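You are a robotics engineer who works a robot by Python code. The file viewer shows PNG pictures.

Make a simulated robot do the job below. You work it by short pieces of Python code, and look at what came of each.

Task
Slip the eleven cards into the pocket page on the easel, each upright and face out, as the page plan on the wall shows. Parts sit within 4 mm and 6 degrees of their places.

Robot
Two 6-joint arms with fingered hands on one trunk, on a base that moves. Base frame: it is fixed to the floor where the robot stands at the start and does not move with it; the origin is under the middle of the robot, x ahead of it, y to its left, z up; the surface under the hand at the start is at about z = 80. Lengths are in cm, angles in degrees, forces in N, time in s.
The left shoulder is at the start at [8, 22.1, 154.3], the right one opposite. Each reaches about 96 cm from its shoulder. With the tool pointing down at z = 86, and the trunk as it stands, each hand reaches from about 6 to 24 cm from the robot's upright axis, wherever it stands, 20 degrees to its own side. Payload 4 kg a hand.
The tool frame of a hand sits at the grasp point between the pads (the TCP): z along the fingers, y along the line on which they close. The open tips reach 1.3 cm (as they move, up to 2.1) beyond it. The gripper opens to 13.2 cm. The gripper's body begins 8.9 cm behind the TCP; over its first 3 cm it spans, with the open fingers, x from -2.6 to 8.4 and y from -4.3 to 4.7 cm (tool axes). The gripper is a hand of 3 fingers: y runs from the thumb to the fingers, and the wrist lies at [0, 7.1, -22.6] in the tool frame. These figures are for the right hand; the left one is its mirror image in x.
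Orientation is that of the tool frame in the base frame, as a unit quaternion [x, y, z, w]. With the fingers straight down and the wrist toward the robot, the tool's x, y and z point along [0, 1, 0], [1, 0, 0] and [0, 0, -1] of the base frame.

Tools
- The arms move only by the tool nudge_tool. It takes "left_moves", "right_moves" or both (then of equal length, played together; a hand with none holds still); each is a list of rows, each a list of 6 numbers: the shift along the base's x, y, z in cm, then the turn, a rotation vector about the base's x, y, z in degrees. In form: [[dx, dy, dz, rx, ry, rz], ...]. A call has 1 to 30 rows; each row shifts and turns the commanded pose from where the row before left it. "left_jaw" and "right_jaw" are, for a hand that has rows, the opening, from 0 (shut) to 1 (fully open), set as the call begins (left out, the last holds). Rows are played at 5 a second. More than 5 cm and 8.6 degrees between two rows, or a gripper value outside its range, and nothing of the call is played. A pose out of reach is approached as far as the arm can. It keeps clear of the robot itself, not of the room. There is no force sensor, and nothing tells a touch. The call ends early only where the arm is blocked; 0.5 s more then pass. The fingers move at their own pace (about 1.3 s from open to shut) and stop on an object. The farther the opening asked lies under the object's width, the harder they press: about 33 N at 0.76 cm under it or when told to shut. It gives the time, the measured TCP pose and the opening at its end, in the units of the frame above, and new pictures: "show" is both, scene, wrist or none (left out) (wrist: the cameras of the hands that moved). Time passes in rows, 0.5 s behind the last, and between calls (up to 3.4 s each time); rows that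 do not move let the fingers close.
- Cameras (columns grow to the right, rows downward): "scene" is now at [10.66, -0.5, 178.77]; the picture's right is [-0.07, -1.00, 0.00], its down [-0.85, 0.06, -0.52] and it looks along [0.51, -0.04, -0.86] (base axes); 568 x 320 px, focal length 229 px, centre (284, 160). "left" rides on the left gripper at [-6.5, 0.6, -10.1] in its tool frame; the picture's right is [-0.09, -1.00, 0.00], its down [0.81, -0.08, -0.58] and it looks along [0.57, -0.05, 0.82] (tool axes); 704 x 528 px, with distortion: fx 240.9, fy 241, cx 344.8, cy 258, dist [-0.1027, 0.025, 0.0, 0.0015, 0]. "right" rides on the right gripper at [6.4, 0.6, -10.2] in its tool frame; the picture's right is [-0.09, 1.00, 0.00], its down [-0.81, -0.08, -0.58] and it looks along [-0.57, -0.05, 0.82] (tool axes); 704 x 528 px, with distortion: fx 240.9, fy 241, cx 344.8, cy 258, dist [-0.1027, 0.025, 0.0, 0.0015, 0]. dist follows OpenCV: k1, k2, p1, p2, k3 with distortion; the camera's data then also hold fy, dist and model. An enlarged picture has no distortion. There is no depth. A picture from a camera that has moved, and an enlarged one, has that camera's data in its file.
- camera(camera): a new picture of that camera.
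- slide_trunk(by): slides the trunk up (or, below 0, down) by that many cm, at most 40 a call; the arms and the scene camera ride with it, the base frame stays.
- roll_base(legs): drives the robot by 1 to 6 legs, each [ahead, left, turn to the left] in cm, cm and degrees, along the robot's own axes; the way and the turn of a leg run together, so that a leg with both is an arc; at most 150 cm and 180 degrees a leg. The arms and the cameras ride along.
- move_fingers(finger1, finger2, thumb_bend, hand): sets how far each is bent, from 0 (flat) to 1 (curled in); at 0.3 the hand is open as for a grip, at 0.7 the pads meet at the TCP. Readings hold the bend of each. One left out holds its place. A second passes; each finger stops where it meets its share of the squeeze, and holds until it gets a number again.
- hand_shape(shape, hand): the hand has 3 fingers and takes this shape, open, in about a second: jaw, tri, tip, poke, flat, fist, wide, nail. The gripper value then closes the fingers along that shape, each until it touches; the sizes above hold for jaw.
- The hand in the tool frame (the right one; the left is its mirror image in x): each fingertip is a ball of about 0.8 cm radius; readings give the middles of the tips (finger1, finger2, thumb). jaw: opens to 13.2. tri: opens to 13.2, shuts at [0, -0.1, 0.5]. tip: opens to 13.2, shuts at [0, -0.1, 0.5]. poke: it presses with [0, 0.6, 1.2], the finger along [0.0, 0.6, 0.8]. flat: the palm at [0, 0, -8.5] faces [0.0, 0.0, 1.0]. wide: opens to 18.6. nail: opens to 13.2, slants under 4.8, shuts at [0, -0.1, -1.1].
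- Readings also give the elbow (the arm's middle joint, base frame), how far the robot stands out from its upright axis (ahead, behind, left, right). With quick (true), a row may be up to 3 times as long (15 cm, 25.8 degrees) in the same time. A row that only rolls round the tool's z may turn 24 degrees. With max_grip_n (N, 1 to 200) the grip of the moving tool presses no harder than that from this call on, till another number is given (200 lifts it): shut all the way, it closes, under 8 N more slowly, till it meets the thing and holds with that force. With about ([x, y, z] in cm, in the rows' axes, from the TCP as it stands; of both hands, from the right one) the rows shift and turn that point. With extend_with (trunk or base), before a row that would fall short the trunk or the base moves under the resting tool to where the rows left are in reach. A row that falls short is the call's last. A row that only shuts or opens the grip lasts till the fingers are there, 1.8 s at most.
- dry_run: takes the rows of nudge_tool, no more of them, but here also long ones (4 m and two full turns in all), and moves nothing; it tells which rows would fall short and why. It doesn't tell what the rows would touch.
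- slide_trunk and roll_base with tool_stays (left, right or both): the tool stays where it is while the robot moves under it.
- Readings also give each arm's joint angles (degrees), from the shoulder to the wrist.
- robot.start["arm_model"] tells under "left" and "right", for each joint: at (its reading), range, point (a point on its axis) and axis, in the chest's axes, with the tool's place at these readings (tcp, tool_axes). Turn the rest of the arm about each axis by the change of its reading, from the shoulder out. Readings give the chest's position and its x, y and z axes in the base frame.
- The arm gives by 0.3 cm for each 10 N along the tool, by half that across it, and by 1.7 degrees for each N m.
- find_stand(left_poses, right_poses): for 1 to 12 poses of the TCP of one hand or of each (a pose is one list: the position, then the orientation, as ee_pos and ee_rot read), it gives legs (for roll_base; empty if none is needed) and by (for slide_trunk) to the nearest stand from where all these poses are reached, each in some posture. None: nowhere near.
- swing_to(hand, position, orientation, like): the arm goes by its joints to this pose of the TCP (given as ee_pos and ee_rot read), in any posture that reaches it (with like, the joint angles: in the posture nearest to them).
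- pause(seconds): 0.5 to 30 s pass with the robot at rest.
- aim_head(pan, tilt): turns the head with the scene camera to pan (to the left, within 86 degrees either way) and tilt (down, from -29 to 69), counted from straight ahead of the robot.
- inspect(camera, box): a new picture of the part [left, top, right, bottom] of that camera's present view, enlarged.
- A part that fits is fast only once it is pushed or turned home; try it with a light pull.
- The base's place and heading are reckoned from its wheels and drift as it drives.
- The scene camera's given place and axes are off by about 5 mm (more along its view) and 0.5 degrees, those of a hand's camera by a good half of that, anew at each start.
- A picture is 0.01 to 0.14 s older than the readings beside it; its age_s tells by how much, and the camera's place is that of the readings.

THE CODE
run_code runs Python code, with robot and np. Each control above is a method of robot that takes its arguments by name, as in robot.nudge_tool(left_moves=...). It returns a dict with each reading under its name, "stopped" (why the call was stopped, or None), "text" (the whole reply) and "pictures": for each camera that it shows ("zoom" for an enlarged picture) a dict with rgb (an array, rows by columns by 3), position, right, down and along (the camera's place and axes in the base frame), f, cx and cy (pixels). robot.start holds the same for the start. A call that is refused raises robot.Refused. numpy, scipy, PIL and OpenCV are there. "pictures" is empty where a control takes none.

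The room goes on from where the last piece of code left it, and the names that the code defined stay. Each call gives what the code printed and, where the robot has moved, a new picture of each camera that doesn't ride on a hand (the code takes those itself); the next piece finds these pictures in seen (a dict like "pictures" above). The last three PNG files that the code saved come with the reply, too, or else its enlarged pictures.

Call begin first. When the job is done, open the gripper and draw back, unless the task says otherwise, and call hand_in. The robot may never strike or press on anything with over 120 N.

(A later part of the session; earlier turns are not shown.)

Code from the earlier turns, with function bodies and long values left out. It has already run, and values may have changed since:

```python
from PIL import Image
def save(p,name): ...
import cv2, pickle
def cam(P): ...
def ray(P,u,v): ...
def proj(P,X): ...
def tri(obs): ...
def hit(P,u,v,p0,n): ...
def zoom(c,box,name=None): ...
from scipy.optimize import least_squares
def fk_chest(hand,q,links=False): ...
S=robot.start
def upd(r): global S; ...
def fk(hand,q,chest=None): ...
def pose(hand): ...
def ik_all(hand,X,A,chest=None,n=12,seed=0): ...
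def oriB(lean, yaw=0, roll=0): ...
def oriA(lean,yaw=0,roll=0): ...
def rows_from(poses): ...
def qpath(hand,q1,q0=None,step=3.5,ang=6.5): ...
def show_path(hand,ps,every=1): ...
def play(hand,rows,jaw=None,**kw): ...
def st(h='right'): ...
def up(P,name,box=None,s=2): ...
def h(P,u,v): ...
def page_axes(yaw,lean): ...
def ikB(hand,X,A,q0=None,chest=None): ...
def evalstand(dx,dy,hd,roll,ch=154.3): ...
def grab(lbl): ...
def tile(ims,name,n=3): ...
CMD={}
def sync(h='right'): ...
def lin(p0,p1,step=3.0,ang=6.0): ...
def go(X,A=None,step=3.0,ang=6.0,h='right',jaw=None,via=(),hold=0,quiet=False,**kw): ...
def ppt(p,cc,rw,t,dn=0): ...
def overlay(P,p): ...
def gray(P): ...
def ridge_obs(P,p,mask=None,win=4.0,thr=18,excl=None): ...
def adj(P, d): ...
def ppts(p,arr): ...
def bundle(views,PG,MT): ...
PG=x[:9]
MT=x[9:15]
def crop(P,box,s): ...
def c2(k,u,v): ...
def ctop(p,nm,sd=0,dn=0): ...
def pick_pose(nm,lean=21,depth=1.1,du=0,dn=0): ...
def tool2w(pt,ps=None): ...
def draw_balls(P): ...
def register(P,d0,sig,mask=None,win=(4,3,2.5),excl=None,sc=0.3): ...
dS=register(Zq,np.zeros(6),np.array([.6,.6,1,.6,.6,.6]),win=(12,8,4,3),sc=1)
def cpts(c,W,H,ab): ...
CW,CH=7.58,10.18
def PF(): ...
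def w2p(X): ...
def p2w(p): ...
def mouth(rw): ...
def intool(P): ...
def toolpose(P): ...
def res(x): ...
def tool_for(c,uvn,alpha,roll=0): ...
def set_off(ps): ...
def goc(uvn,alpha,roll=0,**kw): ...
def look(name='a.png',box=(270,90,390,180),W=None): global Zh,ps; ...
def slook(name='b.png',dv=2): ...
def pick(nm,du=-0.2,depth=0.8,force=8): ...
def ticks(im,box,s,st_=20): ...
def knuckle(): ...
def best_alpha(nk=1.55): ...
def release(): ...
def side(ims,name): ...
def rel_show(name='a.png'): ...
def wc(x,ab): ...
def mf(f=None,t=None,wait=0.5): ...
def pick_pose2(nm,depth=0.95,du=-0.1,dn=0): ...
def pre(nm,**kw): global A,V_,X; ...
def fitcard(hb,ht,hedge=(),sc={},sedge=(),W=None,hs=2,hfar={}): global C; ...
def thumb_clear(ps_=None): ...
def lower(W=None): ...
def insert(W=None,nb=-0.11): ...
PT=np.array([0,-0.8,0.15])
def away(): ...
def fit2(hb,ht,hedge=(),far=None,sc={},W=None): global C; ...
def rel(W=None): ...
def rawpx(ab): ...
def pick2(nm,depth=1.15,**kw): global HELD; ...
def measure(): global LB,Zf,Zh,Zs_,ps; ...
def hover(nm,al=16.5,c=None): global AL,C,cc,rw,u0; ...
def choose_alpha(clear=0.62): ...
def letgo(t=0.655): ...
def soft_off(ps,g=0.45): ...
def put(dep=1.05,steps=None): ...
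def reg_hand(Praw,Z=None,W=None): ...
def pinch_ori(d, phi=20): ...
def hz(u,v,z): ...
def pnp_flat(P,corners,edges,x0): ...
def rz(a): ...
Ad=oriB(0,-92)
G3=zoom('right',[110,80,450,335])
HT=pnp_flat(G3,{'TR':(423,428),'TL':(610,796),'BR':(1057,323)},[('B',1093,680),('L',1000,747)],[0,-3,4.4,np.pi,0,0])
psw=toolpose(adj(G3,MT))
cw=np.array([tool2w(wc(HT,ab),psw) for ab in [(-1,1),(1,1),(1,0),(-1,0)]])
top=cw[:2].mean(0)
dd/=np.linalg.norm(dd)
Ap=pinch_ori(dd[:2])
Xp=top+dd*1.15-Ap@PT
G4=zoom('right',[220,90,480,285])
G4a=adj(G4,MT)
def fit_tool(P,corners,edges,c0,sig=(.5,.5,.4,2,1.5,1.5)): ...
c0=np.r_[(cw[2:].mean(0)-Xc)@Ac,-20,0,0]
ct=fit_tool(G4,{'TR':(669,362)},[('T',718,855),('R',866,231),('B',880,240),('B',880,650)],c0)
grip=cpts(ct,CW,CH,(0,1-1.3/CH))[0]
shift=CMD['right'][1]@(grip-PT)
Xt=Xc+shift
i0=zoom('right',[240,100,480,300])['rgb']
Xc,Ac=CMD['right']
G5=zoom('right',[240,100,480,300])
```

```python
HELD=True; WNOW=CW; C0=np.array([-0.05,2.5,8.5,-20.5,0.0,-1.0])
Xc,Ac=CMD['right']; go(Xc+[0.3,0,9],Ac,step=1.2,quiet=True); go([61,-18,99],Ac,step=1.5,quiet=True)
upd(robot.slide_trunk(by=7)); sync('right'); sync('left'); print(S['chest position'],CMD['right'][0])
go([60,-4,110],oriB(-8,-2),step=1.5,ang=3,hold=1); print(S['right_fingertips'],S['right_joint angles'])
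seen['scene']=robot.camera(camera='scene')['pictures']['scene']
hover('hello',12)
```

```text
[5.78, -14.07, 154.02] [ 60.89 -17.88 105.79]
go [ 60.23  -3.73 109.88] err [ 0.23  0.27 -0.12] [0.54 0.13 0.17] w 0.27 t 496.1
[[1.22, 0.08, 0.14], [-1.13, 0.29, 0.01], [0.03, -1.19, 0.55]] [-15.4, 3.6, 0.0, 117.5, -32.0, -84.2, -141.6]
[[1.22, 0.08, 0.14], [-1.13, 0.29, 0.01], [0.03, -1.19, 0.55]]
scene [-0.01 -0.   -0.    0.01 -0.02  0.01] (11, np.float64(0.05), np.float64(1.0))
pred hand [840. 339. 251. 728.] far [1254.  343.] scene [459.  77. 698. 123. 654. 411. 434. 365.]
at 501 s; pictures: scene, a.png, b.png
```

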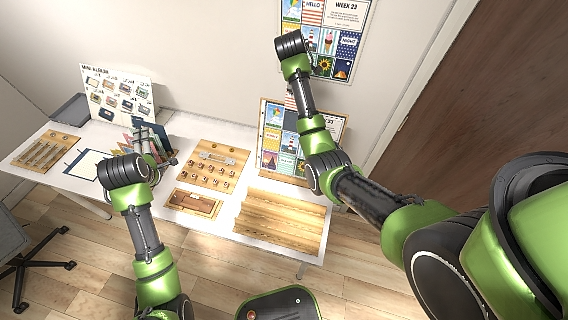

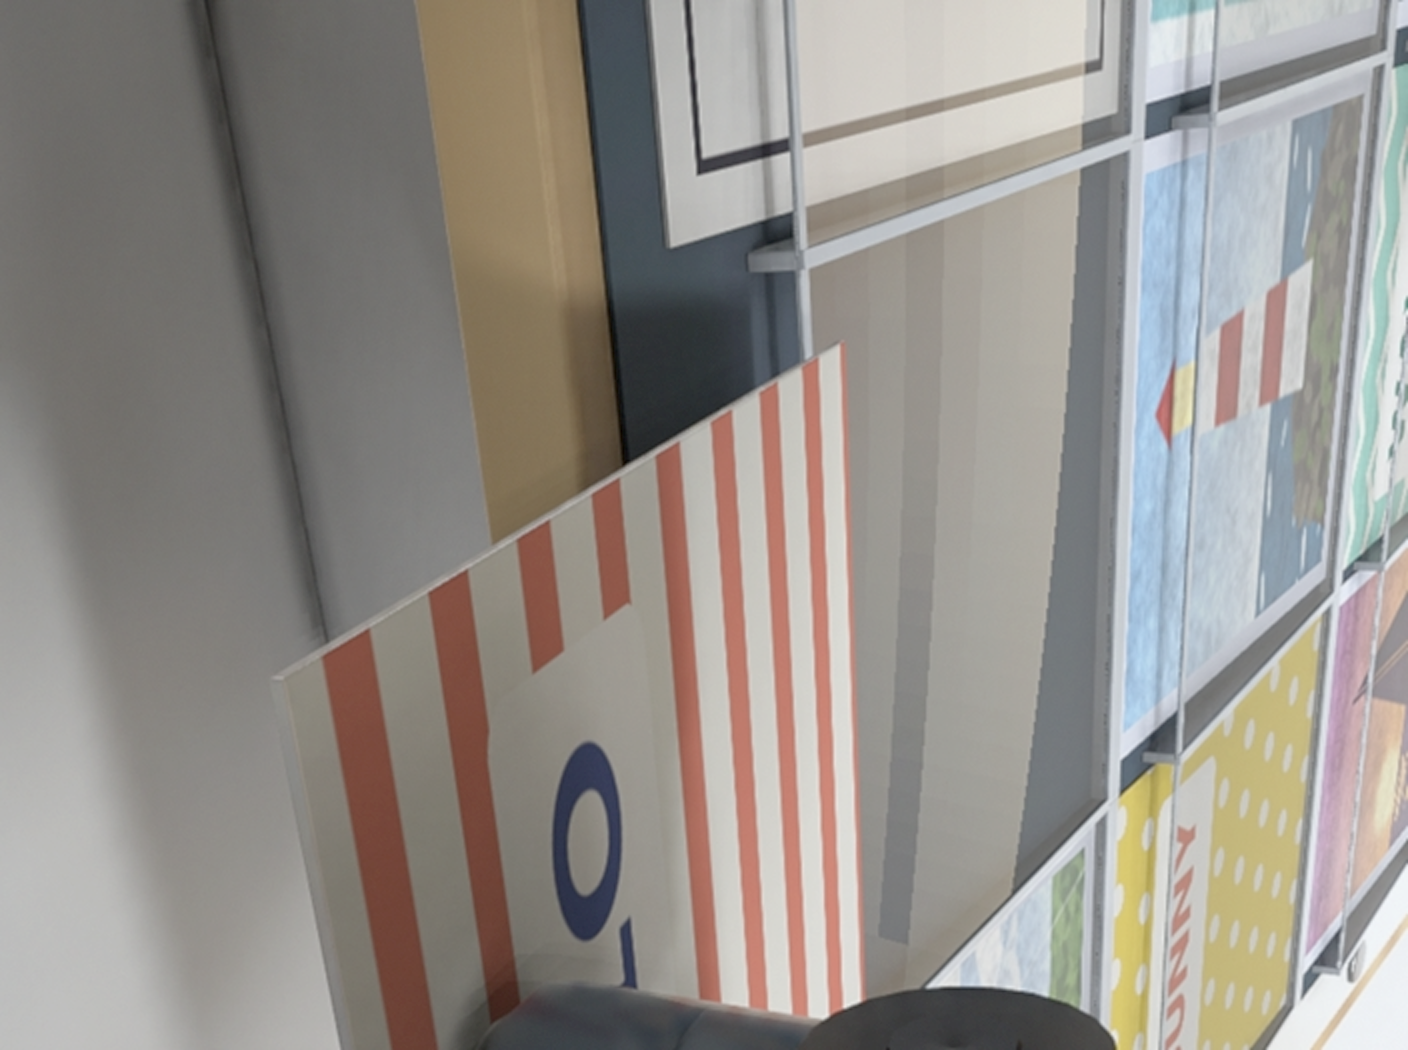

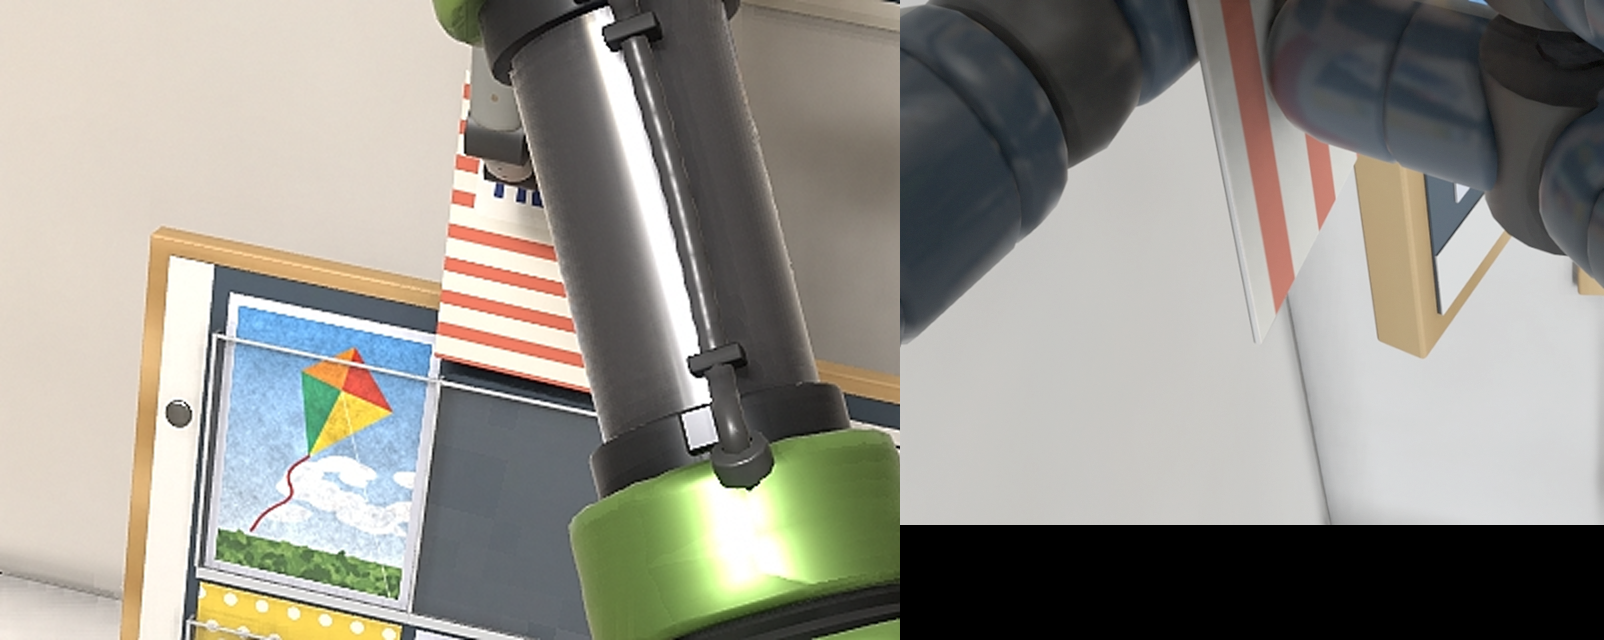

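```python
VERB=True
fit2((843,341),(279,679),[('T',344,1040),('B',863,990)],(1258,343),{'BL':(435,360)})
AL=10.5; put(steps=((-.25,-.05),(-.7,-.10),(-1.1,-.13),(-1.45,-.15)))
```

```text
C [ -0.068   2.471   8.426 -19.591  -1.257  -0.431] res [-0.  -0.1 -0.7  0.2 -0.3  0.  -0.3  0.1 -1.1  0. ]
card L,R [-4.06   0.999  1.218  3.517  0.804  1.21 ]
reg [ 0.113 -0.008 -0.068  0.054 -0.063 -0.057] (57, np.float64(0.16), np.float64(0.77)) (35, np.float64(0.18), np.float64(0.91))
card L,R [-3.67   0.507  0.208  3.91   0.483  0.193]
reg [-0.025 -0.138 -0.068  0.002 -0.052 -0.009] (51, np.float64(0.09), np.float64(0.82)) (42, np.float64(0.19), np.float64(0.95))
card L,R [-3.767  0.385  0.014  3.813  0.36   0.   ]
reg [-0.046 -0.048  0.031 -0.047 -0.133 -0.09 ] (50, np.float64(0.08), np.float64(0.84)) (21, np.float64(0.23), np.float64(0.9))
card L,R [-3.86  -0.292 -0.035  3.72  -0.318 -0.051]
reg [ 0.106 -0.182 -0.046  0.057 -0.164 -0.007] (62, np.float64(0.15), np.float64(0.85)) (27, np.float64(0.16), np.float64(0.89))
card L,R [-3.721 -0.775 -0.062  3.859 -0.733 -0.052]
reg [ 0.124 -0.058 -0.053  0.04  -0.081 -0.042] (55, np.float64(0.13), np.float64(0.78)) (37, np.float64(0.2), np.float64(0.89))
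card L,R [-3.763 -1.077 -0.163  3.817 -1.038 -0.147]
reg [ 0.095 -0.047 -0.019  0.029 -0.073 -0.053] (45, np.float64(0.07), np.float64(0.87)) (38, np.float64(0.19), np.float64(0.92))
card L,R [-3.785 -1.48  -0.169  3.795 -1.498 -0.178]
thumb clear [-0.   -0.05 -0.1  -0.15 -0.21 -0.26 -0.31 -0.36] [[1.22, 0.08, 0.14], [-1.13, 0.29, 0.01], [0.03, -1.19, 0.55]]
at 508 s; pictures: scene, a.png, b.png
```

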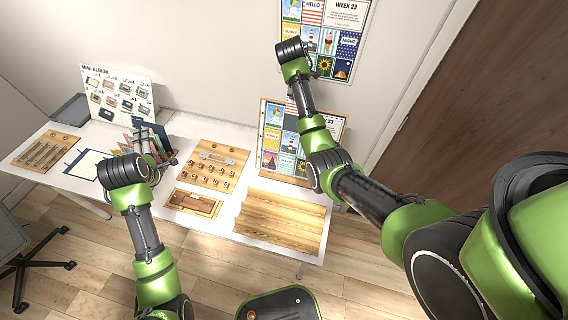

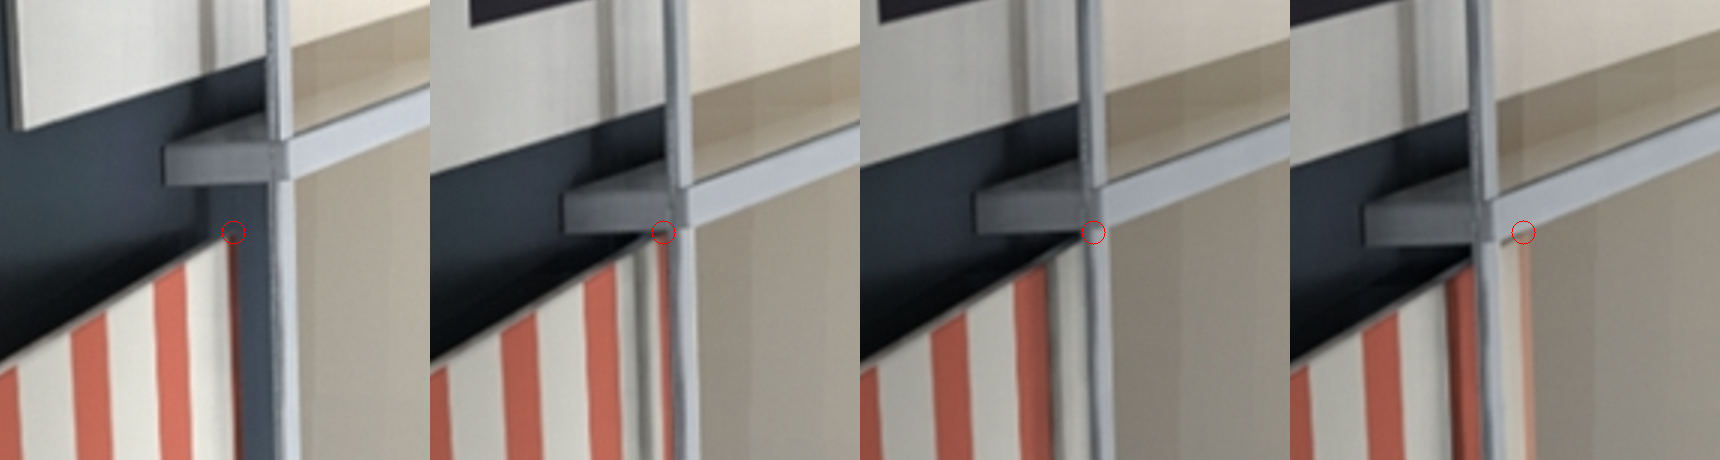

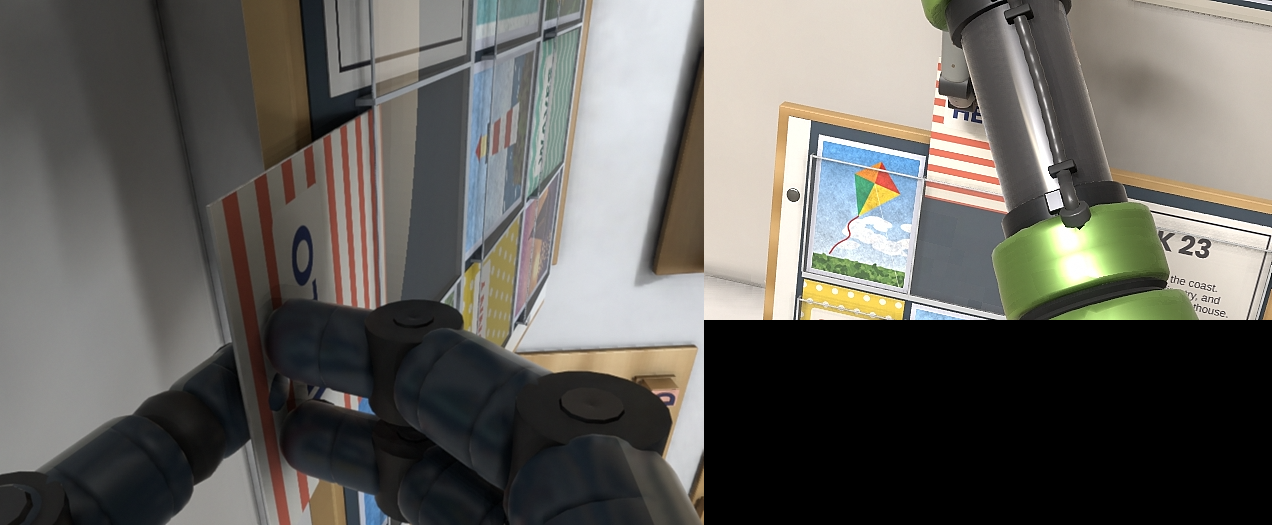

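```python
letgo(0.655)
```

```text
None 0.655 [[1.22, 0.08, 0.14], [-1.13, 0.29, 0.01], [0.02, -1.81, 0.52]] [0.74, 0.74, 0.66] 0.74
thumb clear [-0.52 -0.53 -0.54 -0.55 -0.56 -0.57 -0.57 -0.58]
at 510 s; pictures: scene, a.png
```

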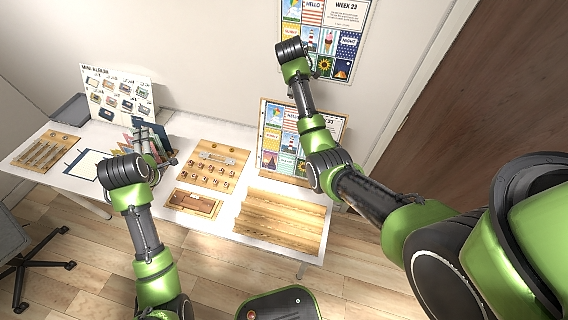

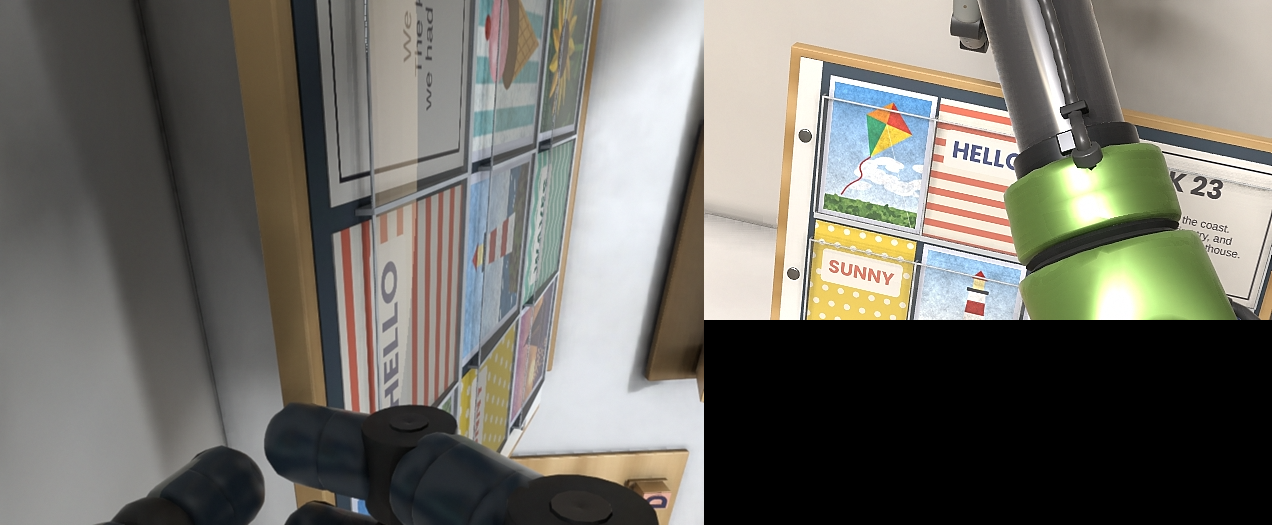

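```python
HELD=False; VERB=False
away(); Xc,Ac=CMD['right']
go([60,-2,118],oriB(0,-2),via=[(Xc+[-8,0,0],Ac)],hold=2)
Fv=[robot.camera(camera='right')['pictures']['right']]
go([52,-30,108],oriB(0,-35),hold=1)
upd(robot.hand_shape(shape='jaw',hand='right')); upd(robot.nudge_tool(right_moves=[[0]*6]*6,right_jaw=1.0,max_grip_n=200)); st()
sc=adj(robot.camera(camera='scene')['pictures']['scene'],dS)
s_=36; u_=np.arange(-2.5,34,1/s_); rows_=[]
out=np.zeros((int(36*s_),len(u_),3),np.uint8); vv=34-np.arange(out.shape[0])/s_
for rw_ in range(3):
    uv=proj(sc,p2w([16,rw_*PG[6]+5,0]))[0]; Z=zoom('scene',[uv[0]-48,uv[1]-27,uv[0]+48,uv[1]+27])
    d=register(Z,dS,np.array([.15,.15,.3,.2,.2,.2]),win=(5,3,3),sc=1); print(register.info); Zc=adj(Z,d)
    sel=(vv>=(rw_*PG[6]-.35 if rw_ else -9))&(vv<((rw_+1)*PG[6]-.35 if rw_<2 else 99))
    UU,VV=np.meshgrid(u_,vv[sel]); px=proj(Zc,p2w(np.c_[UU.ravel(),VV.ravel(),np.full(UU.size,-.16)])).astype(np.float32)
    out[sel]=cv2.remap(Z['rgb'],px[:,0].reshape(UU.shape),px[:,1].reshape(UU.shape),cv2.INTER_CUBIC)
Image.fromarray(out).save('a.png'); rect=out
```

```text
go [ 60.08  -1.82 117.76] err [ 0.08  0.18 -0.24] [ 0.49  0.15 -0.11] w 0.75 t 513.2
go [ 52.33 -29.88 108.05] err [0.33 0.12 0.05] [ 0.41 -0.04  0.03] w 0.75 t 516.0
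right t 518.5 pos [ 52.31 -29.87 108.06] z [-0.001  0.006 -1.   ] y [-0.821  0.571  0.004] w 13.23 q [19.6, -18.2, 0.0, 137.2, -26.1, -88.0, -142.5]
(101, np.float64(0.1), np.float64(0.95))
(88, np.float64(0.12), np.float64(1.0))
(47, np.float64(0.1), np.float64(1.0))
at 518 s; pictures: scene, a.png
```

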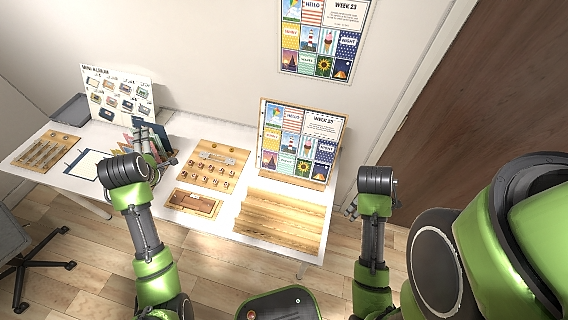

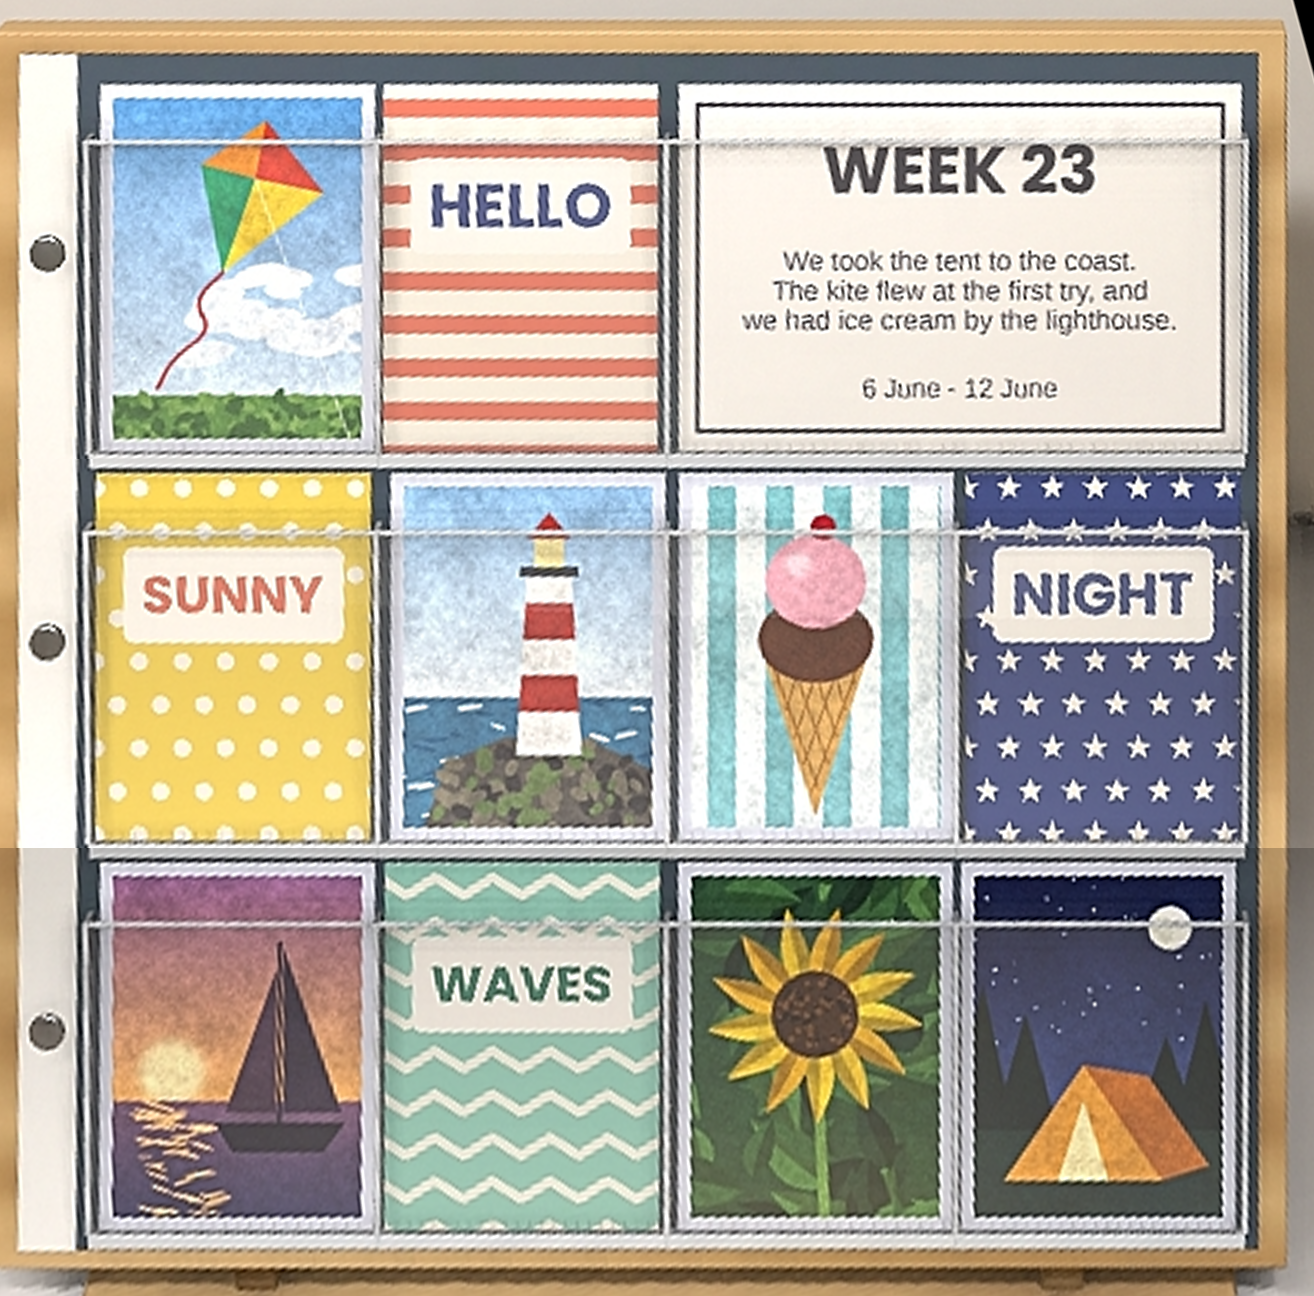

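```python
upd(robot.pause(seconds=2)); up(zoom('scene',[0,60,350,270]),'a.png')
```

```text
at 520 s; pictures: scene, a.png
```

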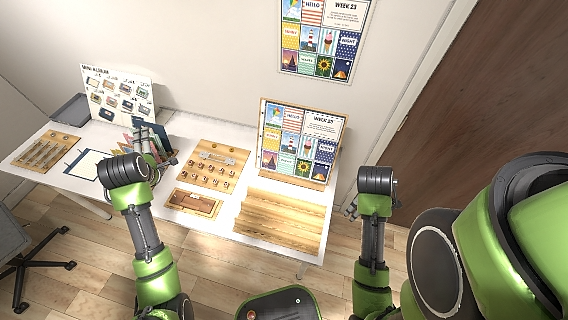

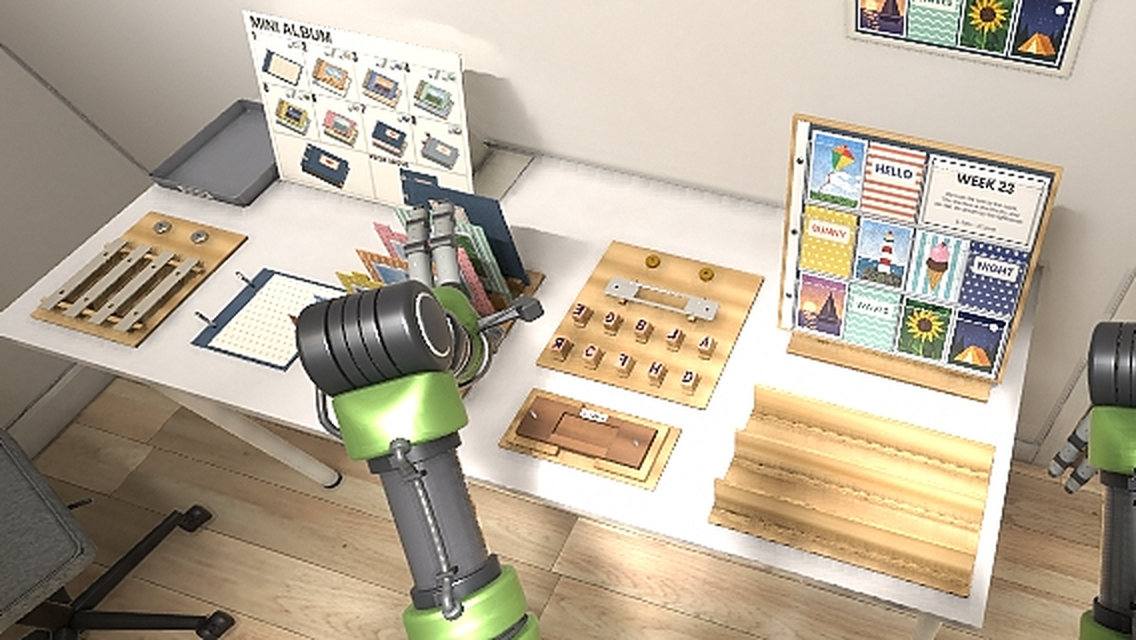

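Request:
hand_in()

```text
Handed in.
```

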